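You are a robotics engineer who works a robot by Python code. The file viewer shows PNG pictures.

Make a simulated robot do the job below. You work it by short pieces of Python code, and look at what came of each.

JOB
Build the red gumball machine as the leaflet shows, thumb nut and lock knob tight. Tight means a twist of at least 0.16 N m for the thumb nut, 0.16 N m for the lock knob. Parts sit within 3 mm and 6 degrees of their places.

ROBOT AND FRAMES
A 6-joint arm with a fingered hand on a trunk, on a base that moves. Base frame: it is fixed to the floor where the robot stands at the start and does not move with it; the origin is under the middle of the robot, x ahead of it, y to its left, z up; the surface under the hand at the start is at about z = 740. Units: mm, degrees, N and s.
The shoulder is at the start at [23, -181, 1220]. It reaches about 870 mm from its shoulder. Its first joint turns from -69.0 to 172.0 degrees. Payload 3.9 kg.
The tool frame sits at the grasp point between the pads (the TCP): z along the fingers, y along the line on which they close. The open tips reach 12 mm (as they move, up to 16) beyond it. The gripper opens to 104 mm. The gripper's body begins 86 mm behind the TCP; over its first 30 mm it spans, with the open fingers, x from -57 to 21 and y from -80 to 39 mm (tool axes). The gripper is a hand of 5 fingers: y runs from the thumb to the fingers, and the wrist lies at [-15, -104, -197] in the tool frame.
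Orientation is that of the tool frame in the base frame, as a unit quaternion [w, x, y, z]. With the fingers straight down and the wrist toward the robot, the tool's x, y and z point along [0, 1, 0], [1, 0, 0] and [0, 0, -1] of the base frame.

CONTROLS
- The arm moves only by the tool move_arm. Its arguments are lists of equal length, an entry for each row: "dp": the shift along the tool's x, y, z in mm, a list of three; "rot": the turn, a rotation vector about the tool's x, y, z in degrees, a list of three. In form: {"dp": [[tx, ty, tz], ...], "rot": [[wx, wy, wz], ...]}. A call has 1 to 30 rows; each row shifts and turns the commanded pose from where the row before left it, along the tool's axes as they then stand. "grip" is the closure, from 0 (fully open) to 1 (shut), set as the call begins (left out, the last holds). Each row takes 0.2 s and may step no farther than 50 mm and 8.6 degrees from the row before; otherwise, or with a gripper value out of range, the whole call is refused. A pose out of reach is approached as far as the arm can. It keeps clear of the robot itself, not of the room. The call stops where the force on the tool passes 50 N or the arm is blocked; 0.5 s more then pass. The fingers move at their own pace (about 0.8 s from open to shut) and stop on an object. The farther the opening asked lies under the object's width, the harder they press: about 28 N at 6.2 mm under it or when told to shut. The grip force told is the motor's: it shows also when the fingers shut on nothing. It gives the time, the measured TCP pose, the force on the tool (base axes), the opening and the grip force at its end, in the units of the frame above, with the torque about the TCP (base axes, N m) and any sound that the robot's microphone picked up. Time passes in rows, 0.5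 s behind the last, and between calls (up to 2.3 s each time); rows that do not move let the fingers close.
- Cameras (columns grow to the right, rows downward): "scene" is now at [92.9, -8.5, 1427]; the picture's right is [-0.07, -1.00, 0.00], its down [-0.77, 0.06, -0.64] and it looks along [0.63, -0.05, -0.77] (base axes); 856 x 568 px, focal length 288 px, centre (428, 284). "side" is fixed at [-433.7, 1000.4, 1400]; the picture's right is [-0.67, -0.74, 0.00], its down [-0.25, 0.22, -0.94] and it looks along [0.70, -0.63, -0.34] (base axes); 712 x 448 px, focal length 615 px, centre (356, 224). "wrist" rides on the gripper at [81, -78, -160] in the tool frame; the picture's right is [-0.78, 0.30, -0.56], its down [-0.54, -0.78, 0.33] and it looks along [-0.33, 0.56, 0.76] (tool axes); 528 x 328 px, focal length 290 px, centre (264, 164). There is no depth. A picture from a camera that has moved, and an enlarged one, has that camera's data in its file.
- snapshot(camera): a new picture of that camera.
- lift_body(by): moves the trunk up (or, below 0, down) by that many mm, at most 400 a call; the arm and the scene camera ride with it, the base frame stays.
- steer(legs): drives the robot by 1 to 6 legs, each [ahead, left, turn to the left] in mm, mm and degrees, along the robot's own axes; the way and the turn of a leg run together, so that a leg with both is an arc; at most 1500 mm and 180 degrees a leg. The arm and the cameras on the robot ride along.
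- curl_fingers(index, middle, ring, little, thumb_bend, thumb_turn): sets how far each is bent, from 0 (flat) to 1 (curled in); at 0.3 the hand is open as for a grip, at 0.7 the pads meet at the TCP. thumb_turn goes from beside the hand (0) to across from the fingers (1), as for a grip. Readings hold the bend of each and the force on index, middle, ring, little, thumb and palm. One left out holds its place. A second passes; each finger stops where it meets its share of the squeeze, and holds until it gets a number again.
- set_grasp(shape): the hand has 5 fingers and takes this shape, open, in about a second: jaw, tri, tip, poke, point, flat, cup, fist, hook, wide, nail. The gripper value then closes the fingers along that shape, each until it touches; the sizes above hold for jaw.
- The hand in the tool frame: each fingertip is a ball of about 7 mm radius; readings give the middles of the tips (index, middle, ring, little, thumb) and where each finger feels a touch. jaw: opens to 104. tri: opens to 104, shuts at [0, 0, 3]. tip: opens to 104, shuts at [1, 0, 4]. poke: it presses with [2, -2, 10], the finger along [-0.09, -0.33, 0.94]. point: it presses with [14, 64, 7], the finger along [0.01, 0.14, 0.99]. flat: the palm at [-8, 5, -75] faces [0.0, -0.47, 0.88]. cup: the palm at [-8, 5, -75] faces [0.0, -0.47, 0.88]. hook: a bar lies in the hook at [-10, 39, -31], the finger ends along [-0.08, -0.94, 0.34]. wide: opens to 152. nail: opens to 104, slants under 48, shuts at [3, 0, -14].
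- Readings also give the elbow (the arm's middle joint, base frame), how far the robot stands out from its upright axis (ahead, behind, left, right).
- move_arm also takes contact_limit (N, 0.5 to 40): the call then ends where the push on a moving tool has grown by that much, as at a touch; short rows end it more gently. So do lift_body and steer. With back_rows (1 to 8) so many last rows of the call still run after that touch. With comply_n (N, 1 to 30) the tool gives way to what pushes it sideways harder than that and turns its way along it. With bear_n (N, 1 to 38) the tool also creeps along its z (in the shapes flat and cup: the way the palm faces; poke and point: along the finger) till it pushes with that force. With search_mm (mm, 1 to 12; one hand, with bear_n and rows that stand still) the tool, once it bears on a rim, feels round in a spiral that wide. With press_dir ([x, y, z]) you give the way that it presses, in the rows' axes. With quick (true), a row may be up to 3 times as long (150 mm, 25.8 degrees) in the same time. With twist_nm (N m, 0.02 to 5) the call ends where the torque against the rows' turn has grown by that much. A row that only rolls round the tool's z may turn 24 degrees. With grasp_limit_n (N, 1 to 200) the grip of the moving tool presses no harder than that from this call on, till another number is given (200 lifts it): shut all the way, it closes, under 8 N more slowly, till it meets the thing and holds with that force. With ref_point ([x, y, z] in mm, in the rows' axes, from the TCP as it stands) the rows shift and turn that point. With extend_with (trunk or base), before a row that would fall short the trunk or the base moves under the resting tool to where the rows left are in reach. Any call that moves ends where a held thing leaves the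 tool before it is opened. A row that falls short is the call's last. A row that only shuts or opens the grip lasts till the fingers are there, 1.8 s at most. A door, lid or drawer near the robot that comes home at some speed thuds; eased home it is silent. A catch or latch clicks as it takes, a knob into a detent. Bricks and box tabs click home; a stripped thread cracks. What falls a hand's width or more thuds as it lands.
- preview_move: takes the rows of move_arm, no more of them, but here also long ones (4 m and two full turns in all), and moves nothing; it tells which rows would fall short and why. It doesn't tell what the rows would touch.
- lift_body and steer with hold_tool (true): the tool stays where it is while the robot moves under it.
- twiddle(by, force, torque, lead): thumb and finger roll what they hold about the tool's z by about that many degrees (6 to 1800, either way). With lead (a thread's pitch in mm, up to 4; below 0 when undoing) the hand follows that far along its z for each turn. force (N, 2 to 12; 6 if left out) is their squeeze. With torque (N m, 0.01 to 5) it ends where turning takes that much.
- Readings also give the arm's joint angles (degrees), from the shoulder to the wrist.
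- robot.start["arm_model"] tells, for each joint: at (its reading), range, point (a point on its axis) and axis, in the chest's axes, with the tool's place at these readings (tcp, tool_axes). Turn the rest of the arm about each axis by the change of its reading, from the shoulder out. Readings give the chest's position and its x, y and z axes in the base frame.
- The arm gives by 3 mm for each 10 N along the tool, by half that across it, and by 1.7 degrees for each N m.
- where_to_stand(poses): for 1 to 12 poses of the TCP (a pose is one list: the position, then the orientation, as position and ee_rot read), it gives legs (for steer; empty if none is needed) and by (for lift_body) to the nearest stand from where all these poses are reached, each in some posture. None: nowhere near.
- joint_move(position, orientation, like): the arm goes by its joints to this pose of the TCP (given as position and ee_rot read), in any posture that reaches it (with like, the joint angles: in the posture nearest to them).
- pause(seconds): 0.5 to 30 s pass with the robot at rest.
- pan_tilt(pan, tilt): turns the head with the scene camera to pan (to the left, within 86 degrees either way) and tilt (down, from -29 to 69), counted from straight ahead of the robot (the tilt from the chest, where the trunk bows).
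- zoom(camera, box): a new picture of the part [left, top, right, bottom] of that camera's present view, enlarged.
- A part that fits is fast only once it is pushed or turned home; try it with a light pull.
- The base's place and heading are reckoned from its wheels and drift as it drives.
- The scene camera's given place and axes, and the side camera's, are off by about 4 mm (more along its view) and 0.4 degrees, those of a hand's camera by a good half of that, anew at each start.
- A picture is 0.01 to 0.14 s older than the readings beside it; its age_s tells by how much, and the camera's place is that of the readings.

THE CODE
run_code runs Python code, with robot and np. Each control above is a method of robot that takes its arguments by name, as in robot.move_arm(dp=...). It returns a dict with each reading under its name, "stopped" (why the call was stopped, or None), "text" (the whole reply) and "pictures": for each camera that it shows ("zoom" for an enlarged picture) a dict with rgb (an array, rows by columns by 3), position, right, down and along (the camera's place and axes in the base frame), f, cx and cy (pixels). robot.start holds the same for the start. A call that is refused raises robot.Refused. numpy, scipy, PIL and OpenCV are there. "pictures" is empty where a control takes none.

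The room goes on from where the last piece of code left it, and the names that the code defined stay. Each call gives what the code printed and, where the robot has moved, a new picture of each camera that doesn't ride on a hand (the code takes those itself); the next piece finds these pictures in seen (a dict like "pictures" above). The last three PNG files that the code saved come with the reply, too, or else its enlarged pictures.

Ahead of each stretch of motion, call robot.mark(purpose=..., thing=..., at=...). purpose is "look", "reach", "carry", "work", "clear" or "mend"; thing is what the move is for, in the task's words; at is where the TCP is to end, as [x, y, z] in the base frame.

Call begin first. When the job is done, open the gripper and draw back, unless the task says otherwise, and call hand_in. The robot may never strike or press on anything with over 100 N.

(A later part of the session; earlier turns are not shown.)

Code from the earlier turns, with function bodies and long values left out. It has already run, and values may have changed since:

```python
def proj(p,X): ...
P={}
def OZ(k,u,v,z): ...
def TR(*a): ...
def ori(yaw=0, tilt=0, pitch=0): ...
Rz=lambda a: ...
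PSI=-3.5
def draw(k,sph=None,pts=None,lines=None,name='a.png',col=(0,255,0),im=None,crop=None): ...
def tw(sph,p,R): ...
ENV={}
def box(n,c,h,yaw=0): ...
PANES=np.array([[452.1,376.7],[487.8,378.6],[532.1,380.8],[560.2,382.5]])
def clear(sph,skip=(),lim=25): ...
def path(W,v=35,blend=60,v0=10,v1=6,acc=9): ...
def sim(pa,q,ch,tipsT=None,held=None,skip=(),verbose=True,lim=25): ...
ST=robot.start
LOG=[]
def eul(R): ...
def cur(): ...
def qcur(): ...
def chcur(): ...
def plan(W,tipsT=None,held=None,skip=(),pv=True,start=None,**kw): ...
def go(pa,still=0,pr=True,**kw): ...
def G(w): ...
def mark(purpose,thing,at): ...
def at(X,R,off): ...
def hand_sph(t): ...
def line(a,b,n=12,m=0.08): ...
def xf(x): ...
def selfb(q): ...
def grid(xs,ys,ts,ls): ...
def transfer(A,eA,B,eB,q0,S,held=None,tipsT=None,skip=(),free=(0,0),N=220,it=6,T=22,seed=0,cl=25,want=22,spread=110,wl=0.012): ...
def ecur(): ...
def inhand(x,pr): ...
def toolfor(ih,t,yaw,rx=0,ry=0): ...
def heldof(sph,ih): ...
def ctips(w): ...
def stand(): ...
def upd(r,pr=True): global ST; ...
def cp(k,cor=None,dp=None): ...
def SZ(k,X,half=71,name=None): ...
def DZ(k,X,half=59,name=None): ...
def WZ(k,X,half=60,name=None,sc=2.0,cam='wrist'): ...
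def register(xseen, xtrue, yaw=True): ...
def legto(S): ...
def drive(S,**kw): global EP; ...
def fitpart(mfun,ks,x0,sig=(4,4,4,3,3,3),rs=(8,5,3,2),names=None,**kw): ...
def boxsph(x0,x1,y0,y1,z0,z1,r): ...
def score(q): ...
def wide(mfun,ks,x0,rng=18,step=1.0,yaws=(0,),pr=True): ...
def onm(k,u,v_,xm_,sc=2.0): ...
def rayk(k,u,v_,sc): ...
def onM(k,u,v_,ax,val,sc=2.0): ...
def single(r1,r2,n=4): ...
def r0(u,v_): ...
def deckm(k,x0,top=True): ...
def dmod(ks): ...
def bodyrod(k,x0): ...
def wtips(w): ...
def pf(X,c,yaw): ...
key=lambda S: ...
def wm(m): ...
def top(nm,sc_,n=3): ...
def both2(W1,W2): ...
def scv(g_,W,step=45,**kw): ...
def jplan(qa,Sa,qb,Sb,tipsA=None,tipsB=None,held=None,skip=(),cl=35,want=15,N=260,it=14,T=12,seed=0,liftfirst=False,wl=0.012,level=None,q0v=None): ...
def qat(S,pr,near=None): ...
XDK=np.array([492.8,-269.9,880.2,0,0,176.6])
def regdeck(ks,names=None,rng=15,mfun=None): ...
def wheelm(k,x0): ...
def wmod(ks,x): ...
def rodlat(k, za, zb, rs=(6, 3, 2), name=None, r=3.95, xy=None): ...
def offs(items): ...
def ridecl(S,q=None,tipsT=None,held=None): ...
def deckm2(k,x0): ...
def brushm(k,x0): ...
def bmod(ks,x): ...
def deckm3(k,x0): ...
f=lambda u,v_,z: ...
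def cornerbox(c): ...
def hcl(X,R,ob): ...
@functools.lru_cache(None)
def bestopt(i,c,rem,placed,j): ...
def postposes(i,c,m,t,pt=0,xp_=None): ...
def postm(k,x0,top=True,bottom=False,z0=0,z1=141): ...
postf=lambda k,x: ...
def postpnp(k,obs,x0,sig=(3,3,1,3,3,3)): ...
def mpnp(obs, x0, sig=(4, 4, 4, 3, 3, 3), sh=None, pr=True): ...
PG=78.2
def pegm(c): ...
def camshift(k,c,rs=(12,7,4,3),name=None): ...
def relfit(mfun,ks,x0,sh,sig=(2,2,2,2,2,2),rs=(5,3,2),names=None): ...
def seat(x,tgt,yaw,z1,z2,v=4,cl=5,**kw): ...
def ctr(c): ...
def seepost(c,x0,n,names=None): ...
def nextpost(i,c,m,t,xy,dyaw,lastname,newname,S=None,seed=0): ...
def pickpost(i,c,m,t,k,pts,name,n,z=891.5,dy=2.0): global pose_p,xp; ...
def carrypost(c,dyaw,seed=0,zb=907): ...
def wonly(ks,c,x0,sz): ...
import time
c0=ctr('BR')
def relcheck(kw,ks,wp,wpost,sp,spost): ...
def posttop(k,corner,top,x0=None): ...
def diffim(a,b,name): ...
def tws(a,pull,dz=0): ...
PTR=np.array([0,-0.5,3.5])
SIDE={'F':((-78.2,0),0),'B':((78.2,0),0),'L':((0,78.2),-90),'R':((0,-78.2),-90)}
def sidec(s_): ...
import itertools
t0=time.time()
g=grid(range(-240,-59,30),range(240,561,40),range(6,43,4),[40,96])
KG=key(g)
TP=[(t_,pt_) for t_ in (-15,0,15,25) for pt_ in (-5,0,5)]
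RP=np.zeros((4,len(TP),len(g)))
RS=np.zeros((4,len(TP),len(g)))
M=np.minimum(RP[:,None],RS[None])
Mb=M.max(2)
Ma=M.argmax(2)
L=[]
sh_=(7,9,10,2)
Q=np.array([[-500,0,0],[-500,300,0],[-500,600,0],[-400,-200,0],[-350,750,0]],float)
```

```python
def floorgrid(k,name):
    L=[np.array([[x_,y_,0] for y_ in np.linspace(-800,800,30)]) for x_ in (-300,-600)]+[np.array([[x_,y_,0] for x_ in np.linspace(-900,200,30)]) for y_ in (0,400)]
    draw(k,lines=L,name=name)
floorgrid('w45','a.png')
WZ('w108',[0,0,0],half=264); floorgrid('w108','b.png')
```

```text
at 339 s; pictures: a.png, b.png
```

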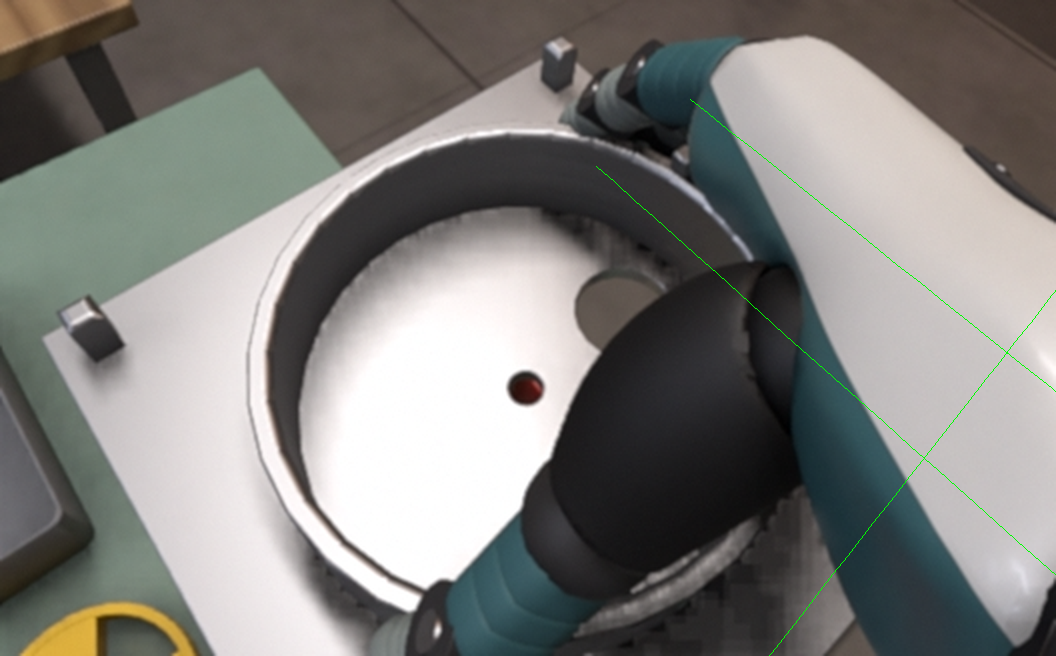

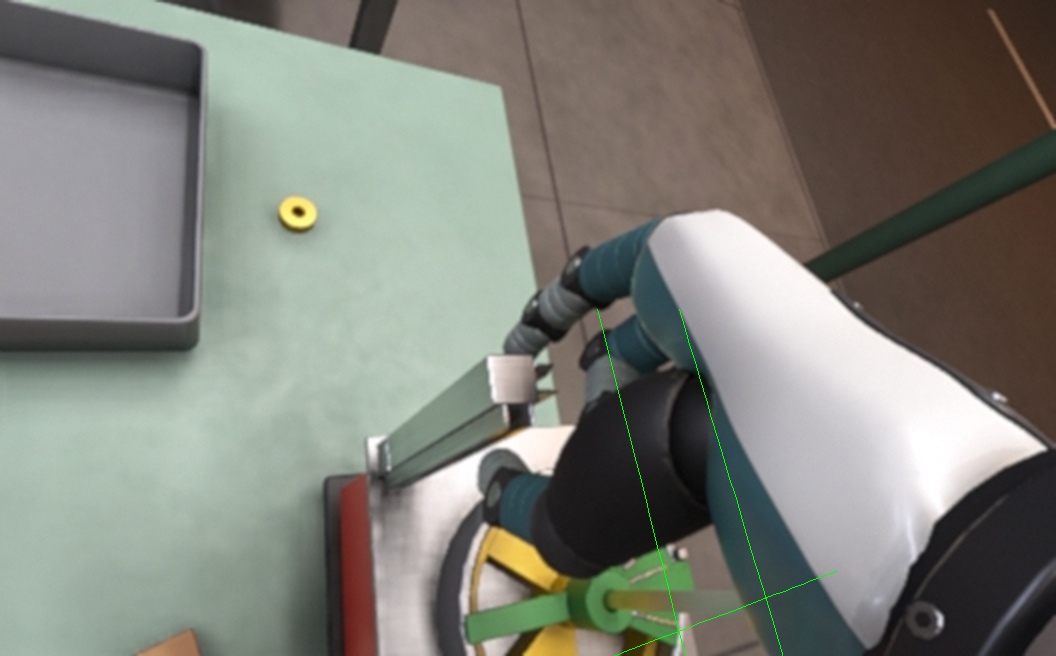

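```python
SZ('s109',[505,380,815],half=75,name='a.png'); DZ('d109',[505,380,815],half=75,name='b.png');
```

```text
at 339 s; pictures: a.png, b.png
```

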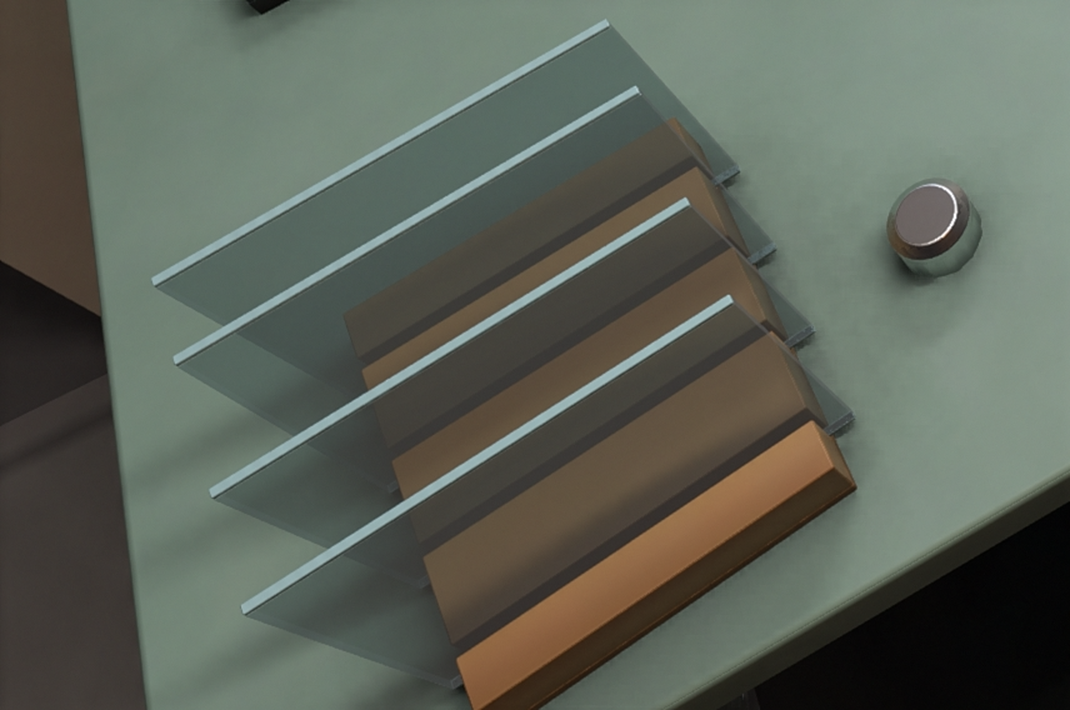

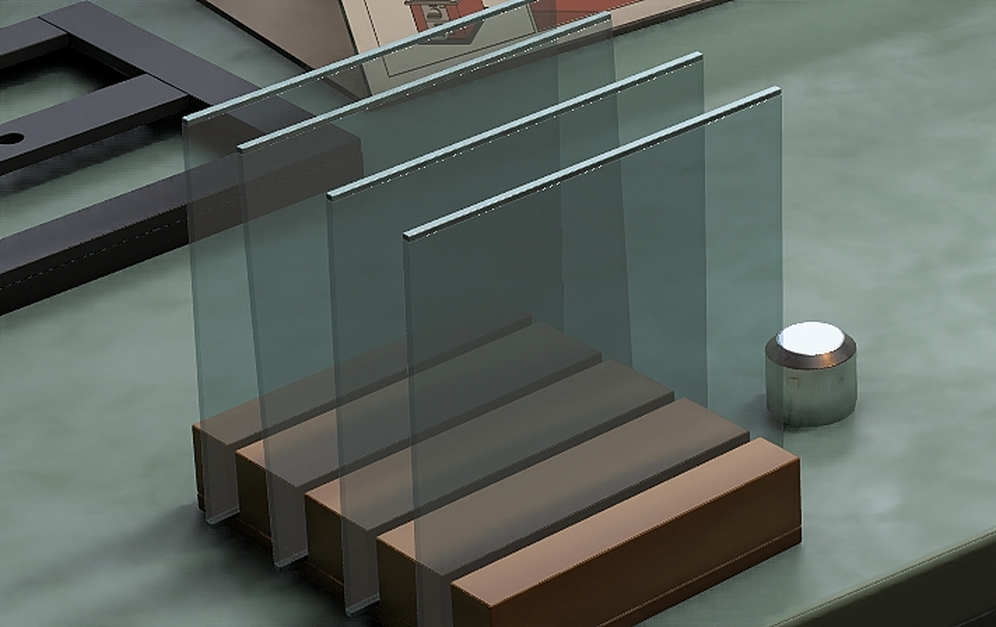

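```python
SL=[(244,609),(212,492),(176,359),(154,281)]; SR=[(731,299),(687,201),(637,90),(607,22)]; SB=[(852,417),(813,331),(774,249),(738,172)]
DL=[(407,236),(331,196),(241,147),(186,118)]; DR=[(778,89),(699,54),(608,14)]; DB=[None,(349,613),(277,565),(209,523)]
for i in range(4):
    a,e=TR(('s109',*SL[i]),('d109',*DL[i])); print(i,'L',a,e,end=' ')
    if i<3: b,e=TR(('s109',*SR[i]),('d109',*DR[i])); print('R',b,e,'w %.1f'%np.linalg.norm(a-b))
    else: print()
for z in (883,885):
  for i in range(4):
    a=OZ('s109',*SL[i],z); b=OZ('s109',*SR[i],z); c_=OZ('s109',*SB[i],744); print(z,i,(a+b)/2,'w %.1f yaw %.1f'%(np.linalg.norm(a-b),np.degrees(np.arctan2(*(a-b)[[1,0]]))-90),'bottom-top',c_-b, '' if DB[i] is None else OZ('d109',*DB[i],744)-OZ('d109',*DL[i],z))
```

```text
0 L [446.37 447.09 885.24] [0.6 0.6] R [453.99 308.88 885.  ] [0.7 0.7] w 138.4
1 L [482.51 448.94 885.2 ] [0.4 0.4] R [490.29 310.91 885.09] [0.7 0.7] w 138.2
2 L [526.65 451.21 885.67] [0.6 0.6] R [534.13 313.35 885.08] [0.6 0.6] w 138.1
3 L [554.39 452.88 885.85] [0.7 0.7] 
883 0 [450.6  378.13 883.  ] w 138.9 yaw 3.1 bottom-top [   3.88    1.11 -139.  ] 
883 1 [487.01 380.15 883.  ] w 138.9 yaw 3.1 bottom-top [   3.27    0.69 -139.  ] [   4.6     0.57 -139.  ]
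883 2 [531.25 382.58 883.  ] w 138.7 yaw 2.9 bottom-top [  -4.51    0.36 -139.  ] [  -3.12    0.11 -139.  ]
883 3 [559.43 384.16 883.  ] w 138.9 yaw 3.2 bottom-top [   2.65    0.86 -139.  ] [   3.9     0.97 -139.  ]
885 0 [449.64 377.57 885.  ] w 138.5 yaw 3.1 bottom-top [   4.85    1.45 -141.  ] 
885 1 [485.95 379.58 885.  ] w 138.4 yaw 3.1 bottom-top [   4.35    1.04 -141.  ] [   8.17   -1.58 -141.  ]
885 2 [530.05 382.   885.  ] w 138.2 yaw 2.9 bottom-top [  -3.3     0.72 -141.  ] [   0.62   -2.03 -141.  ]
885 3 [558.14 383.57 885.  ] w 138.5 yaw 3.2 bottom-top [   3.95    1.23 -141.  ] [   7.75   -1.16 -141.  ]
at 339 s; pictures: none, as the robot has not moved
```

```python
PTOP=np.array([(450.0,377.9),(486.3,379.9),(530.3,382.3),(558.3,383.7)]); PBOT=PTOP+np.array([4.3,4.2,-4.0,4.0])[:,None]*np.array([1,0.054])
for i in range(4): box('pane%d'%i,[*PTOP[i],815],[1.5,69.2,70],3.1)
for s_ in 'FBLR':
    for t_,pt_ in ((-15,0),(0,0),(0,-4),(10,0),(15,0),(25,0)):
        R=ori(PSI+SIDE[s_][1],t_,pt_); X=sidec(s_)+[0,0,129]; p_=at(X,R,PTR); print(s_,t_,pt_,clear(tw(hand_sph(ctips(24)),p_,R),lim=40),end='; ')
    print()
g=grid(range(-150,-69,20),range(230,471,20),range(4,35,2),[96]); KG=key(g); IX={k:i for i,k in enumerate(KG)}; print(len(g))
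TP=[(t_,pt_) for t_ in (-15,-8,0,8,15,25) for pt_ in (-3,0,3)]
RP=np.zeros((4,len(TP),len(g))); RS=np.zeros((4,len(TP),len(g)))
for j,(t_,pt_) in enumerate(TP):
    for i in range(4):
        R=ori(3,t_,pt_); X=np.r_[PANES[i][:2],873]; RP[i,j]=scv(g,[(at(X+[0,0,140],R,PTR),R),(at(X,R,PTR),R)],step=70)
    for i,s_ in enumerate(SIDE):
        R=ori(PSI+SIDE[s_][1],t_,pt_); X=sidec(s_)+[0,0,129]; RS[i,j]=scv(g,[(at(X+[0,0,155],R,PTR),R),(at(X,R,PTR),R)],step=70)
M=np.minimum(RP[:,None],RS[None]); Mb=M.max(2); Ma=M.argmax(2)
def bestS(prs,n=5):
    m_=np.min([Mb[i,'FBLR'.index(s_)] for i,s_ in prs],0)
    for j in np.argsort(-m_)[:n]: print(prs,g[j],[(TP[Ma[i,'FBLR'.index(s_),j]],round(RP[i,Ma[i,'FBLR'.index(s_),j],j]),round(RS['FBLR'.index(s_),Ma[i,'FBLR'.index(s_),j],j])) for i,s_ in prs])
bestS([(3,'B'),(2,'R')]); bestS([(3,'R'),(2,'F')]); bestS([(1,'L'),(0,'L')]); bestS([(3,'B')]); bestS([(1,'R')])
```

```text
F -15 0 {'rod': 25.0}; F 0 0 {'rod': 26.0, 'cpostFR': 31.5}; F 0 -4 {'rod': 23.4, 'cpostFR': 30.7}; F 10 0 {'rod': 25.9, 'cpostFR': 20.9}; F 15 0 {'rod': 25.8, 'cpostFR': 15.5}; F 25 0 {'rod': 26.6, 'cpostFR': 4.7}; 
B -15 0 {'rod': 23.1}; B 0 0 {'rod': 22.2, 'cpostBR': 32.8}; B 0 -4 {'rod': 28.8, 'cpostBR': 32.6}; B 10 0 {'rod': 26.2, 'cpostBR': 22.5}; B 15 0 {'rod': 29.7, 'cpostBR': 17.4}; B 25 0 {'rod': 34.0, 'cpostBR': 7.8}; 
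L -15 0 {'rod': 25.2}; L 0 0 {'rod': 26.3, 'cpostFL': 31.4}; L 0 -4 {'rod': 23.8, 'cpostFL': 30.6}; L 10 0 {'rod': 26.1, 'cpostFL': 20.8}; L 15 0 {'rod': 26.1, 'cpostFL': 15.4}; L 25 0 {'rod': 27.0, 'cpostFL': 4.7}; 
R -15 0 {'rod': 22.8}; R 0 0 {'rod': 22.2, 'cpostFR': 32.7}; R 0 -4 {'rod': 28.9, 'cpostFR': 32.5}; R 10 0 {'rod': 26.5, 'cpostFR': 22.4}; R 15 0 {'rod': 30.0, 'cpostFR': 17.3}; R 25 0 {'rod': 33.8, 'cpostFR': 7.7}; 
1040
[(3, 'B'), (2, 'R')] [-150.  290.   30.   96.] [((-15, 3), 18, 18), ((8, 0), 18, 20)]
[(3, 'B'), (2, 'R')] [-130.  270.   30.   96.] [((-8, -3), 18, 17), ((0, -3), 18, 20)]
[(3, 'B'), (2, 'R')] [-150.  250.   28.   96.] [((0, 3), 16, 23), ((8, -3), 18, 19)]
[(3, 'B'), (2, 'R')] [-150.  250.   32.   96.] [((0, 0), 21, 16), ((0, 0), 19, 20)]
[(3, 'B'), (2, 'R')] [-150.  270.   28.   96.] [((-8, 3), 16, 24), ((8, -3), 20, 24)]
[(3, 'R'), (2, 'F')] [-150.  310.   16.   96.] [((25, -3), 18, 23), ((25, -3), 17, 17)]
[(3, 'R'), (2, 'F')] [-150.  330.   16.   96.] [((25, 3), 20, 16), ((15, -3), 15, 14)]
[(3, 'R'), (2, 'F')] [-130.  350.   14.   96.] [((25, 3), 19, 16), ((15, -3), 14, 18)]
[(3, 'R'), (2, 'F')] [-150.  310.   14.   96.] [((25, 0), 16, 22), ((25, 0), 14, 18)]
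[(3, 'R'), (2, 'F')] [-150.  290.   14.   96.] [((25, 0), 14, 31), ((25, -3), 12, 17)]
[(1, 'L'), (0, 'L')] [-150.  470.   20.   96.] [((25, 3), 30, 27), ((25, 3), 28, 27)]
[(1, 'L'), (0, 'L')] [-150.  470.   22.   96.] [((25, 0), 36, 26), ((25, 0), 33, 26)]
[(1, 'L'), (0, 'L')] [-150.  450.   26.   96.] [((15, 3), 29, 26), ((15, 3), 26, 26)]
[(1, 'L'), (0, 'L')] [-130.  470.   24.   96.] [((15, 3), 29, 25), ((15, 3), 26, 25)]
[(1, 'L'), (0, 'L')] [-150.  450.   22.   96.] [((25, -3), 32, 24), ((25, -3), 29, 24)]
[(3, 'B')] [-150.  270.   30.   96.] [((-8, 0), 18, 19)]
[(3, 'B')] [-150.  290.   30.   96.] [((-15, 3), 18, 18)]
[(3, 'B')] [-130.  290.   30.   96.] [((-15, -3), 18, 18)]
[(3, 'B')] [-130.  270.   30.   96.] [((-8, -3), 18, 17)]
[(3, 'B')] [-130.  270.   28.   96.] [((0, 0), 17, 19)]
[(1, 'R')] [-150.  230.   30.   96.] [((0, -3), 11, 17)]
[(1, 'R')] [-150.  230.   28.   96.] [((0, -3), 10, 19)]
[(1, 'R')] [-150.  230.   26.   96.] [((8, -3), 9, 16)]
[(1, 'R')] [-150.  350.   26.   96.] [((25, -3), 10, 9)]
[(1, 'R')] [-150.  230.   32.   96.] [((0, -3), 8, 15)]
at 339 s; pictures: none, as the robot has not moved
```

```python
sh_=(5,13,16); j=TP.index((0,0))
for nm,A in (('p3',RP[3,j]),('p2',RP[2,j]),('B',RS[1,j]),('R',RS[3,j])):
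    print(nm,'rows y 230..310; cols heading 22..34; x=-150,-130,-110')
    print(np.hstack([A.reshape(sh_)[xi,:5,9:] for xi in range(3)]).round().astype(int))
PANESPH=boxsph(-5,5,-69,69,0,141,5)[::1]
PANESPH=np.array([[0,y_,z_,6] for y_ in np.linspace(-64,64,9) for z_ in np.linspace(5,136,9) if abs(y_)>60 or z_<10 or (round(y_)%32==0 and round((z_-5)/16.4)%2==0)]); print(len(PANESPH))
def paneposes(i,s_,t_,pt_,dep=12):
    x=np.r_[PBOT[i],744,0,0,3.1]; R=ori(3.1,t_,pt_); pg=at(np.r_[PBOT[i],885-dep],R,PTR); ih=inhand(x,(pg,R))
    return (pg,R),ih,toolfor(ih,sidec(s_),PSI+SIDE[s_][1])
S1=np.array([-130,265,28,96.])
for i,s_ in ((3,'B'),(2,'R')):
    (pg,Rg),ih,(pq,Rq)=paneposes(i,s_,0,0); hp=heldof(PANESPH,ih); sv=ENV.pop('pane%d'%i)
    qa_=qat(S1,(pg+[0,0,40],Rg)); print(qat(S1,(pg,Rg)),qat(S1,(pq+[0,0,155],Rq)),qat(S1,(pq,Rq)))
    W=transfer(pg+[0,0,40],eul(Rg),pq+[0,0,175],eul(Rq),qa_,S1,held=hp,tipsT=ctips(3),cl=30,spread=110,wl=0.015,want=16,it=9,free=(5,3))
    ENV['pane%d'%i]=sv
    print(np.array([w[0] for w in W]).round().T); print(np.array([eul(w[1]) for w in W]).round().T)
```

```text
p3 rows y 230..310; cols heading 22..34; x=-150,-130,-110
[[ 0  0  0  8 15 19 22  3 10 12 14 16 18 20  6  8 10 12 14 16 19]
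 [ 0  2 12 17 19 21 24  9 11 13 15 18 20 22  8 10 12 14 16 18 17]
 [ 7 14 16 19 21 23 25 11 13 15 17 19 22 24  9 11 13 16 16 15 14]
 [14 16 18 20 23 25 27 13 15 17 19 22 24 24 11 13 15 14 13 12 13]
 [16 18 20 23 25 27 29 14 17 19 21 23 23 24 13 15 13 11 11 11 12]]
p2 rows y 230..310; cols heading 22..34; x=-150,-130,-110
[[ 7  9 11 13 15 18 20  6  7  9 12 14 16 16  4  6  8 10  7  5  3]
 [ 9 11 13 15 17 19 22  7  9 11 13 15 13 12  5  7  7  4  2  0  0]
 [10 12 15 17 19 21 21  9 11 13 12 10  9  9  7  4  1  0  0  0  0]
 [12 14 16 19 20 19 19 11 13 10  8  7  7  8  2  0  0  0  0  0  0]
 [14 16 19 19 18 18 19 11  9  7  6  6  7  8  0  0  0  0  0  0  0]]
B rows y 230..310; cols heading 22..34; x=-150,-130,-110
[[ 6 18 24 26 19  7  0 33 29 22 12  0  0  0 27 18  0  0  0  0  0]
 [ 0  0  0  0 13 16  2 22 27 25 17  2  0  0 28 21  9  0  0  0  0]
 [ 0  0  0  0  0  0  0  0  0  8 19 14  0  0 29 24 16  0  0  0  0]
 [ 0  0  0  0  0  0  0  0  0  0  0  0  0  0  0 12 21 13  0  0  0]
 [ 0  0  0  0  0  0  0  0  0  0  0  0  0  0  0  0  0  0  0  0  0]]
R rows y 230..310; cols heading 22..34; x=-150,-130,-110
[[ 7 14 19 18 16 14  0 15 14 12 11 10  0  0  9  8  7  0  0  0  0]
 [ 0  0  0  9 16 20 13 19 19 17 15 14  0  0 13 12 11  0  0  0  0]
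 [ 0  0  0  0  0  0  0  0  8 15 20 19  6  0 18 17 15 14  0  0  0]
 [ 0  0  0  0  0  0  0  0  0  0  0  0 11  0 12 18 21 19  0  0  0]
 [ 0  0  0  0  0  0  0  0  0  0  0  0  0  0  0  0  0  6 15  0  0]]
37
[ 43.  -5.  44. -25. -55.  36.] [ 57.  68.  41.  44. -78. -17.] [ 35.  65.  36.  59. -58. -18.]
transfer: margin 17 clear 31 len 754 end [ 66.  66.  38.  38. -80. -19.]
[[ 563.  581.  597.  610.  621.  628.  633.  634.  633.  628.  619.  607.  591.  571.]
 [ 384.  320.  259.  199.  142.   86.   33.  -19.  -68. -114. -158. -200. -238. -275.]
 [ 916.  943.  971. 1000. 1028. 1056. 1082. 1107. 1129. 1149. 1165. 1178. 1185. 1188.]]
[[ 3.  2.  2.  2.  1.  1.  0.  0. -0. -1. -1. -2. -3. -4.]
 [ 0. -0. -0. -0. -0. -0. -0. -0. -0. -0. -0. -0. -0.  0.]
 [ 0. -0. -0. -0. -0. -0. -0. -0. -0. -0.  0.  0.  0.  0.]]
[ 35.  -7.  58. -26. -61.  34.] [ 55.  64.  39.  -3. -95.  67.] [ 34.  60.  36.  10. -81.  80.]
transfer: margin 12 clear 23 len 1208 end [ 62.  63.  36.  -8. -95.  64.]
[[ 527.  535.  546.  557.  568.  577.  584.  588.  588.  583.  571.  552.  525.  488.]
 [ 382.  255.  146.   52.  -27.  -94. -149. -194. -231. -262. -287. -309. -329. -348.]
 [ 916.  992. 1059. 1115. 1162. 1200. 1229. 1249. 1260. 1262. 1256. 1241. 1218. 1188.]]
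[[  3.   6.   7.   5.   1.  -4. -12. -21. -31. -42. -54. -67. -80. -94.]
 [  0.   1.   1.   2.   3.   3.   4.   4.   4.   4.   3.   3.   2.   0.]
 [  0.   1.   1.   2.   2.   2.   2.   2.   2.   2.   2.   1.   1.   0.]]
at 339 s; pictures: none, as the robot has not moved
```

```python
from scipy.ndimage import minimum_filter
t0=time.time()
XS_=np.arange(-165,16,15); YS_=np.arange(230,491,20); HS_=np.arange(-6,49,2)
g=np.array([[x_,y_,h_,96] for x_ in XS_ for y_ in YS_ for h_ in HS_],float); KG=key(g); IX={k:i for i,k in enumerate(KG)}; sh_=(len(XS_),len(YS_),len(HS_)); print(len(g))
TL=[-15,0,8,15]
RP=np.full((4,len(TL),len(g)),99.); RS=np.full((4,len(TL),len(g)),99.)
for j,t_ in enumerate(TL):
    for i in range(4):
        R=ori(3,t_,0); X=np.r_[PANES[i][:2],873]; RP[i,j]=scv(g,[(at(X+[0,0,60],R,PTR),R),(at(X,R,PTR),R)],step=70)
    for pt_ in (-3,3):
        for i,s_ in enumerate(SIDE):
            R=ori(PSI+SIDE[s_][1],t_,pt_); X=sidec(s_)+[0,0,129]; RS[i,j]=np.minimum(RS[i,j],scv(g,[(at(X+[0,0,160],R,PTR),R),(at(X,R,PTR),R)],step=85))
print(time.time()-t0)
fp=np.zeros((3,3,3),bool); fp[1,1,:]=fp[1,:,1]=fp[:,1,1]=True
rob=lambda A:minimum_filter(A.reshape(sh_),footprint=fp,mode='nearest').ravel()
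RPr=np.array([[rob(a) for a in A] for A in RP]); RSr=np.array([[rob(a) for a in A] for A in RS])
print(RPr.max(2).round(),RSr.max(2).round())
```

```text
5096
52.576109170913696
[[28. 35. 35. 37.]
 [32. 39. 42. 44.]
 [36. 43. 47. 50.]
 [39. 45. 49. 51.]] [[29. 24. 22. 21.]
 [29. 25. 24. 24.]
 [ 6. 15. 19. 22.]
 [ 6. 15. 20. 24.]]
at 339 s; pictures: none, as the robot has not moved
```

```python
def legcost(A,B):
    d=np.linalg.norm(A[:,None,:2]-B[None,:,:2],axis=2); a=np.abs(A[:,None,2]-B[None,:,2]); return np.where((d+a)>0,120,0)+d+5*a
def solve(thr):
    out=[]
    for pm in itertools.permutations('FBLR'):
        prev=stand()[None]; cost=np.zeros(1); hist=[[]]
        ok=True
        for i,s_ in zip((3,2,1,0),pm):
            k=('FBLR').index(s_); nS=[];nc=[];nh=[]
            for j,t_ in enumerate(TL):
                a=np.where(RPr[i,j]>=thr)[0]; b=np.where(RSr[k,j]>=thr)[0]
                if not len(a) or not len(b): continue
                C=cost[:,None]+legcost(prev,g[a]); ia=C.argmin(0); ca=C.min(0)+0.15*np.maximum(-g[a,0]-90,0)+abs(t_)
                C2=ca[:,None]+legcost(g[a],g[b]); ib=C2.argmin(0)
                nS.append(g[b]); nc.append(C2.min(0)); nh+=[hist[ia[u]]+[(i,s_,t_,g[a[u],:3].astype(int).tolist(),round(RP[i,j,a[u]]),g[bb,:3].astype(int).tolist(),round(RS[k,j,bb]))] for u,bb in zip(ib,b)]
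            if not nS: ok=False;break
            prev=np.vstack(nS); cost=np.concatenate(nc); hist=nh
        if ok: out.append((cost.min(),hist[cost.argmin()]))
    out.sort(key=lambda x:x[0])
    for c_,h_ in out[:3]:
        print(thr,round(c_))
        for e in h_: print('    ',e)
solve(12); solve(16)
```

```text
12 1426
     (3, 'B', -15, [-105, 270, 30], 14, [-150, 230, 26], 30)
     (2, 'R', 8, [-150, 230, 26], 14, [-150, 230, 26], 15)
     (1, 'L', 15, [-165, 410, 26], 22, [-165, 410, 26], 26)
     (0, 'F', 0, [-165, 410, 34], 21, [-165, 350, 12], 22)
12 1494
     (3, 'R', 15, [-165, 270, 26], 22, [-165, 270, 26], 27)
     (2, 'B', 0, [-165, 270, 26], 16, [-120, 230, 22], 27)
     (1, 'L', 15, [-165, 410, 26], 22, [-165, 410, 26], 26)
     (0, 'F', 0, [-165, 410, 34], 21, [-165, 350, 12], 22)
12 1523
     (3, 'R', 15, [-150, 270, 22], 17, [-150, 270, 22], 25)
     (2, 'F', 15, [-150, 270, 22], 16, [-150, 310, 10], 22)
     (1, 'L', 15, [-165, 410, 26], 22, [-165, 410, 26], 26)
     (0, 'B', 0, [-165, 410, 34], 21, [-90, 270, 20], 23)
16 1781
     (3, 'R', 15, [-135, 290, 22], 18, [-135, 290, 22], 25)
     (2, 'B', -15, [-150, 290, 32], 19, [-120, 270, 22], 31)
     (1, 'L', 15, [-165, 410, 28], 26, [-165, 410, 26], 26)
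     (0, 'F', 8, [-165, 410, 32], 24, [-120, 350, 6], 23)
16 1788
     (3, 'R', 15, [-135, 290, 22], 18, [-135, 290, 22], 25)
     (2, 'F', -15, [-165, 390, 22], 19, [-165, 390, 10], 32)
     (1, 'L', 15, [-165, 410, 28], 26, [-165, 410, 26], 26)
     (0, 'B', 8, [-165, 410, 32], 24, [-75, 250, 16], 26)
16 1792
     (3, 'R', 15, [-135, 290, 22], 18, [-135, 290, 22], 25)
     (2, 'L', 15, [-165, 370, 22], 27, [-165, 370, 22], 20)
     (1, 'F', 8, [-165, 370, 34], 24, [-165, 310, 10], 24)
     (0, 'B', 0, [-165, 310, 46], 24, [-120, 230, 22], 27)
at 339 s; pictures: none, as the robot has not moved
```

```python
def ixS(S): return IX[tuple(float(a) for a in S)]
for S in ([-135,250,22,96],[-135,250,24,96],[-120,250,22,96],[-120,270,22,96],[-120,270,24,96],[-135,230,24,96],[-150,230,26,96]):
    j=ixS(S); print(S,'p3',RP[3,:,j].round(),'p2',RP[2,:,j].round(),'B',RS[1,:,j].round(),RSr[1,:,j].round(),'R',RS[3,:,j].round(),RSr[3,:,j].round())
S1=np.array([-128,250,23,96.])
for i in (3,2):
    for t_ in (0,8,15):
        (pg,Rg),ih,_=paneposes(i,'B',t_,0); q=qat(S1,(pg,Rg)); print(i,t_,q,'self',selfb(q[None])[0].round(),score(q[None])[0].round())
```

```text
[-135, 250, 22, 96] p3 [ 0. 11. 13. 15.] p2 [ 6.  9. 11. 13.] B [30.  0.  0.  0.] [13.  0.  0.  0.] R [ 0.  6. 18. 18.] [ 0.  0. 14. 12.]
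[-135, 250, 24, 96] p3 [ 0. 13. 15. 17.] p2 [ 8. 11. 13. 15.] B [30.  0.  0.  0.] [20.  0.  0.  0.] R [ 0. 14. 17. 12.] [ 0.  0. 13.  0.]
[-120, 250, 22, 96] p3 [ 0. 10. 12. 14.] p2 [5. 7. 9. 7.] B [31. 22.  0.  0.] [22.  0.  0.  0.] R [ 0. 16. 14. 12.] [ 0.  6. 11.  0.]
[-120, 270, 22, 96] p3 [ 6. 11. 13. 15.] p2 [6. 9. 8. 3.] B [31.  0.  0.  0.] [19.  0.  0.  0.] R [ 0. 10. 18. 16.] [ 0.  0. 14.  0.]
[-120, 270, 24, 96] p3 [10. 13. 15. 17.] p2 [ 8. 11.  5.  1.] B [23.  0.  0.  0.] [10.  0.  0.  0.] R [ 0. 17. 17.  0.] [0. 0. 0. 0.]
[-135, 230, 24, 96] p3 [ 0.  7. 13. 15.] p2 [ 0.  9. 11. 13.] B [30. 24.  0.  0.] [22.  0.  0.  0.] R [ 0. 15. 13.  0.] [ 0.  9. 11.  0.]
[-150, 230, 26, 96] p3 [ 0.  0. 14. 18.] p2 [ 0. 12. 14. 16.] B [30.  0.  0.  0.] [20.  0.  0.  0.] R [ 0. 15. 15.  5.] [ 0.  0. 13.  0.]
3 0 [ 50. -11.  30. -30. -49.  40.] self [87.] [12.]
3 8 [ 46.  -9.  39. -20. -49.  35.] self [69.] [14.]
3 15 [ 43.  -7.  44. -11. -48.  32.] self [56.] [16.]
2 0 [ 40. -13.  48. -31. -57.  36.] self [35.] [10.]
2 8 [ 37. -11.  54. -21. -56.  33.] self [21.] [12.]
2 15 [ 35.  -9.  59. -12. -54.  31.] self [13.] [8.]
at 339 s; pictures: none, as the robot has not moved
```

```python
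Sa=np.array([-135,286,22,96.]); s0=stand()
(pg,Rg),ih,(pq,Rq)=paneposes(3,'R',13,0)
p0,R0=cur(); A=c0+Rz(8)@(p0-c0)+[0,0,36]; RA=Rz(8)@R0
tp=np.array(ST['fingertips'],float)
o=sim(path([cur(),(A,RA)],v=7),qcur(),chcur(),tp); qa=o['q']; qb=qat(Sa,(pg+[0,0,50],Rg)); print(qa,qb,legto(Sa))
for sd in (0,1):
    W1,qv,W2=jplan(qa,s0,qb,Sa,tipsA=ctips(104),tipsB=ctips(60),cl=35,seed=sd)
    print(np.array([w[0] for w in W1]).round().T, np.array([w[0] for w in W2]).round().T)
    print(np.array([eul(w[1]) for w in W1]).round().T, np.array([eul(w[1]) for w in W2]).round().T)
```

```text
rows 7 err 0.0 dq 1 |q6| 112 self 167 marg [ 83.  73.  62. 145.   3.  58.] end [  17.   57.   82.   19. -112.  111.] {'arm': {}, 'hand': {'rod': 24.8, 'cpostBR': 2.3}}
[  17.42   56.74   81.7    19.02 -112.43  111.43] [ 42.  -6.  56.  -8. -60.  28.] [np.float64(-198.85022148185692), np.float64(103.70869096325639), np.float64(10.285547751421888)]
jplan pen 0.0 margin 3 clear 51 ride 88 len 998 qv [ 36.  25.  82.   3. -86.  48.] via [ 754.  -83. 1042.] [-40.  12.  -1.]
[[ 565.  574.  585.  598.  612.  628.  647.  667.  688.  710.  732.  754.]
 [-342. -343. -341. -334. -323. -307. -285. -258. -225. -185. -138.  -83.]
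 [1043. 1053. 1059. 1062. 1062. 1060. 1056. 1051. 1046. 1042. 1041. 1042.]] [[ 581.  581.  581.  580.  579.  578.  576.  573.  570.  567.  562.  557.]
 [  83.  112.  141.  169.  198.  226.  253.  281.  308.  335.  361.  386.]
 [1042. 1030. 1018. 1006.  995.  984.  974.  963.  953.  942.  931.  920.]]
[[-115. -110. -105.  -99.  -93.  -87.  -80.  -73.  -65.  -57.  -48.  -40.]
 [   7.    6.    6.    5.    4.    4.    4.    4.    5.    7.    9.   12.]
 [  -2.   -1.   -1.   -1.   -1.   -1.   -2.   -2.   -3.   -3.   -2.   -1.]] [[-30. -28. -26. -23. -21. -18. -15. -12.  -8.  -5.  -1.   3.]
 [ 12.  12.  13.  13.  13.  14.  14.  14.  14.  14.  14.  13.]
 [ -1.  -1.  -2.  -2.  -2.  -2.  -2.  -2.  -2.  -2.  -2.  -1.]]
jplan pen 0.0 margin 3 clear 45 ride 80 len 984 qv [ 27.  28.  88.   7. -93.  56.] via [694. -94. 991.] [-47.   8.  -8.]
[[ 565.  576.  587.  599.  611.  623.  636.  649.  662.  674.  685.  694.]
 [-342. -341. -337. -329. -317. -300. -279. -253. -222. -185. -143.  -94.]
 [1043. 1056. 1065. 1070. 1070. 1067. 1060. 1050. 1037. 1022. 1007.  991.]] [[524. 526. 529. 533. 538. 542. 547. 552. 556. 559. 560. 557.]
 [ 61.  87. 112. 137. 162. 189. 217. 247. 279. 313. 349. 386.]
 [991. 990. 987. 984. 980. 975. 969. 961. 953. 943. 932. 920.]]
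[[-115. -111. -107. -102.  -96.  -91.  -85.  -78.  -71.  -64.  -56.  -47.]
 [   7.    7.    8.    7.    7.    7.    6.    6.    5.    6.    7.    8.]
 [  -2.   -1.   -1.   -1.   -1.   -1.   -2.   -3.   -4.   -5.   -7.   -8.]] [[-37. -33. -29. -25. -22. -18. -15. -11.  -8.  -4.  -1.   3.]
 [  8.   8.   8.   9.   9.   9.   9.  10.  11.  11.  12.  13.]
 [ -8.  -7.  -6.  -5.  -4.  -3.  -2.  -2.  -2.  -1.  -1.  -1.]]
at 339 s; pictures: none, as the robot has not moved
```

```python
W1,qv,W2=jplan(qa,s0,qb,Sa,tipsA=ctips(104),tipsB=ctips(60),cl=35,seed=0)
pa=plan([(A,RA,10)]+W1[1:],tipsT=tp,pv=False,v=42,v0=5,v1=12,acc=7); print(pa[0].round().T)
mark('clear','last post',A)
r=go(pa)
if not r['stopped']:
    mark('reach','first pane',pg)
    upd(robot.set_grasp(shape='tri'))
    if ridecl(Sa)>40:
        drive(Sa)
        SZ('s110',XDK[:3]+[0,0,60],half=70,name='a.png')
```

```text
jplan pen 0.0 margin 3 clear 51 ride 88 len 998 qv [ 36.  25.  82.   3. -86.  48.] via [ 754.  -83. 1042.] [-40.  12.  -1.]
rows 16 err 0.0 dq 7 |q6| 85 self 104 marg [ 84.  47.  63. 146.   3.  58.] end [ 38.  24.  80.   3. -85.  47.] {'arm': {}, 'hand': {'rod': 24.8, 'cpostBR': 2.3}}
[[ 559.  559.  558.  559.  572.  586.  601.  618.  637.  655.  675.  694.  713.  729.  740.  748.  754.]
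 [-339. -339. -340. -340. -343. -340. -331. -316. -297. -273. -246. -214. -178. -146. -119.  -98.  -83.]
 [1003. 1010. 1021. 1038. 1051. 1059. 1062. 1061. 1058. 1054. 1049. 1045. 1042. 1041. 1041. 1042. 1042.]]
t 342.8 p [ 755.7  -84.3 1041.7] ytp [-40.2  11.3  -0.6] F [0.0, -0.2, -0.1] M [0.0, 0.01, 0.01] w 32.7 ff [0.0, 0.0, 0.1, 0.0, 0.0, 0.1]  
t 343.7 p [ 755.4  -84.6 1041.5] ytp [-40.2  11.3  -0.7] F [0.1, 0.4, 0.7] M [0.0, 0.02, -0.01] w 97.9 ff [0.0, 0.1, 0.0, 0.0, 0.0, 0.0]  
ride {}
t 345.9 p [ 582.    79.6 1041.6] ytp [-30.   11.4  -0.5] F [0.2, 0.9, 0.5] M [0.05, 0.03, 0.01] w 96.4 ff [0.0, 0.0, 0.0, 0.0, 0.0, 0.0]  
stand [-130.8  284.9   21.8   96. ]
at 346 s; pictures: scene, side, a.png
```

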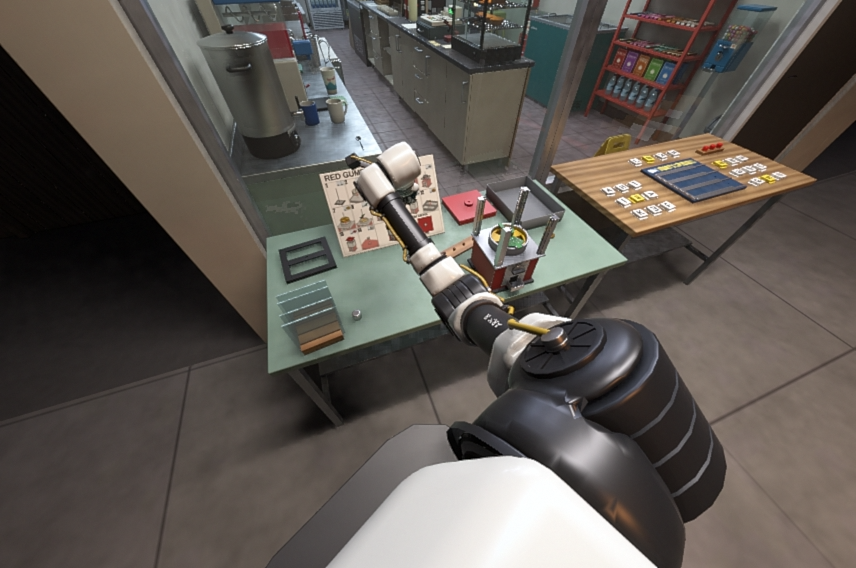

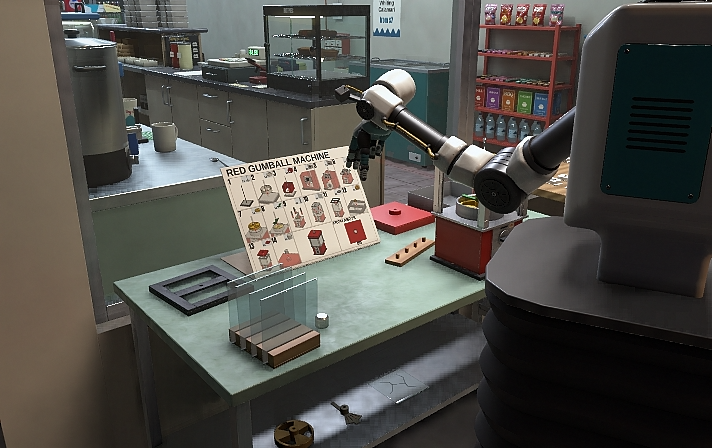

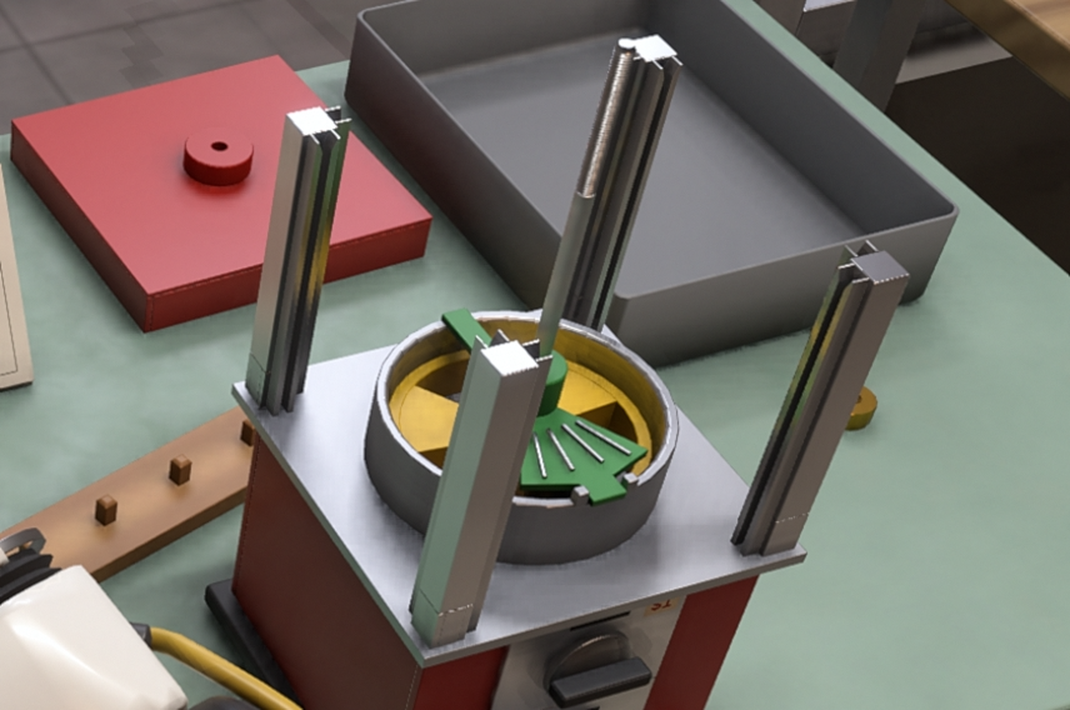

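```python
def machm(k,x0,deck=True):
    # deck outline + post tops and outer edges, in the deck's frame
    L=[]; t,R=xf(x0); cam=R.T@(cp(k)['position']-t)
    for a in (1,-1):
        for b in (1,-1):
            cx,cy=a*PG,b*PG; V=np.array([[1,1],[-1,1],[-1,-1],[1,-1]])*7.6+[cx,cy]
            L+=[line([*V[j],141],[*V[(j+1)%4],141],4,.2) for j in range(4)]
    if deck:
        V=np.array([[1,1],[-1,1],[-1,-1],[1,-1]])*90.
        for j in range(4):
            m_=(V[j]+V[(j+1)%4])/2
            if (cam[:2]-m_)@m_>0: L.append(line([*V[j],0],[*V[(j+1)%4],0],16,.03))
    return L
def toprm(ids):
    def f(k,x0):
        L=[]
        for i in ids:
            c_=Rz(-3.1)@np.r_[PTOP[i]-[505,380],0]
            for sx in (-1.5,1.5): L.append(line(c_+[sx,-69.1,0],c_+[sx,69.1,0],10,.05))
            for sy in (-69.1,69.1): L.append(line(c_+[-1.5,sy,0],c_+[1.5,sy,0],3,.3)); L.append(line(c_+[0,sy,-3],np.r_[(Rz(-3.1)@np.r_[PBOT[i]-[505,380],0])[:2]+[0,sy],-141]*0.7+0.3*(c_+[0,sy,0]),6,.05))
        return L
    return f
XRK=np.array([505,380,885.1,0,0,3.1])
def reg2(pairs):
    A=np.array([a[:2] for a,b in pairs]);B=np.array([b[:2] for a,b in pairs]); a0=A.mean(0);b0=B.mean(0); A_=A-a0;B_=B-b0
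    ang=np.degrees(np.arctan2((A_[:,0]*B_[:,1]-A_[:,1]*B_[:,0]).sum(),(A_*B_).sum())); print('res',(A_@Rz(ang)[:2,:2].T-B_).round(1).tolist())
    register(np.r_[a0,0,0,0,0],np.r_[b0,0,0,0,ang])
def regscene(n,ids,rng=15,mach=True):
    prs=[]
    if mach:
        SZ('s%dm'%n,XDK[:3]+[0,0,60],half=60); x=wide(machm,['s%dm'%n],XDK,rng); x=fitpart(machm,['s%dm'%n],x,(3,3,.05,.05,.05,.5),rs=(3,2,2),names={'s%dm'%n:'o1.png'}); prs.append((x,XDK))
    if len(ids):
        SZ('s%dr'%n,XRK[:3]-[0,0,50],half=55); f=toprm(ids); x=wide(f,['s%dr'%n],XRK,rng); x=fitpart(f,['s%dr'%n],x,(3,3,.05,.05,.05,.5),rs=(3,2,2),names={'s%dr'%n:'o2.png'}); prs.append((x,XRK))
    return prs
prs=regscene(110,[0,1,2,3])
```

```text
wide [ 490.8 -270.9  880.2    0.     0.   176.6] score 3.27 next 2.10
fit [ 492.74 -272.45  878.78    0.01   -0.11  176.51] sd [0.23 0.22 0.27 0.03 0.05 0.05] n 85 inl 0.91
wide [506.  378.  885.1   0.    0.    3.1] score 2.68 next 2.21
fit [506.12 378.12 885.1    0.01  -0.     3.03] sd [0.06 0.05 0.05 0.04 0.04 0.04] n 116 inl 0.97
at 350 s; pictures: o1.png, o2.png
```

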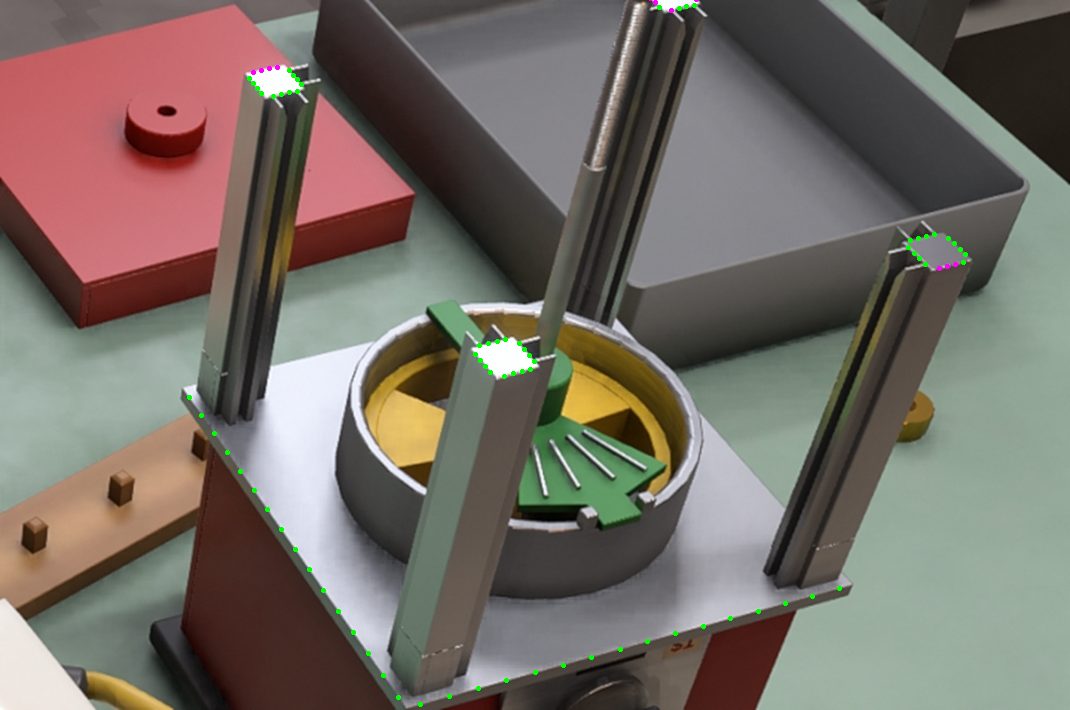

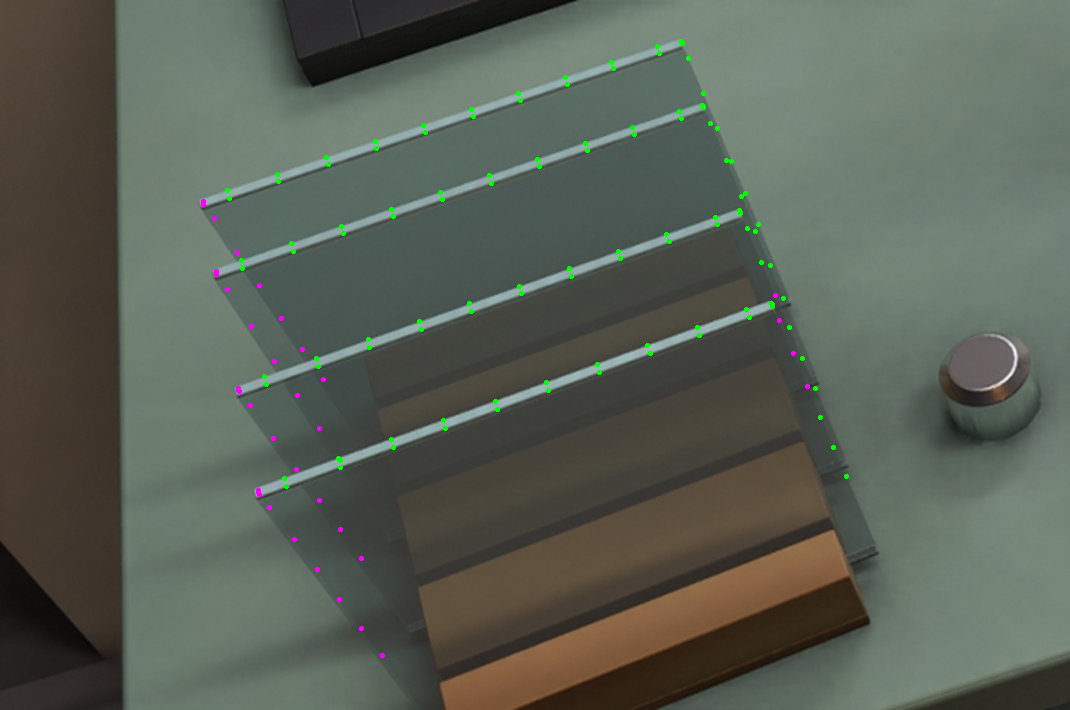

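```python
reg2([(np.array([491.5,-271.5]),XDK),(np.array([506.1,378.5]),XRK)])
(pg,Rg),ih,(pq,Rq)=paneposes(3,'R',13,0); pg=pg-[1,0,0]
W=transfer(cur()[0],ecur(),pg+[0,0,42],eul(Rg),qcur(),chcur(),tipsT=ctips(50),free=(5,4),cl=30,spread=50,wl=0.03,want=16,it=8)
pa=plan(W[1:],tipsT=ctips(40),pv=True,v=42,v0=10,v1=6,acc=8); print(pa[0][::2].round().T)
o=sim(pa,qcur(),chcur(),ctips(40),verbose=False)
if o['err']<1 and min(list(o['hand'].values())+[25])>12:
    r=go(pa,grip=G(16),grasp_limit_n=16); print(ST['fingertips'])
    WZ('w111',np.r_[PTOP[3],885],half=150,name='a.png')
```

```text
res [[-0.0, -0.1], [0.0, 0.1]]
frame mended by [0.1 1.6] 0.21 deg
transfer: margin 18 clear 26 len 426 end [ 43.  -5.  53.  -8. -58.  27.]
rows 12 err 0.0 dq 4 |q6| 58 self 45 marg [103.  18.  51. 156.  30. 125.] end [ 43.  -5.  53.  -8. -58.  27.] {'arm': {}, 'hand': {'pane2': 19.2}}
preview: every row is in reach
fingertips at the last pose, as now bent (base frame): [[627.0, 399.0, 918.0], [628.0, 382.0, 913.0], [563.0, 350.0, 968.0], [563.0, 337.0, 971.0], [510.0, 384.0, 917.0]]
[[ 582.  582.  581.  578.  571.  565.  562.]
 [  81.  112.  168.  240.  310.  360.  383.]
 [1042. 1029. 1006.  975.  946.  927.  918.]]
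t 355.1 p [563.6 383.5 920.4] ytp [ 2.9 12.6  0.1] F [-0.1, -0.1, 0.0] M [0.0, 0.0, -0.01] w 15.3 ff [0.0, 0.0, 0.0, 0.0, 0.0, 0.0]  
[[8.2, 15.4, 3.8], [-9.4, 14.8, 4.2], [-25.2, -6.6, -55.3], [-36.5, -7.8, -62.0], [-0.1, -16.3, 3.4]]
at 355 s; pictures: scene, side, a.png
```

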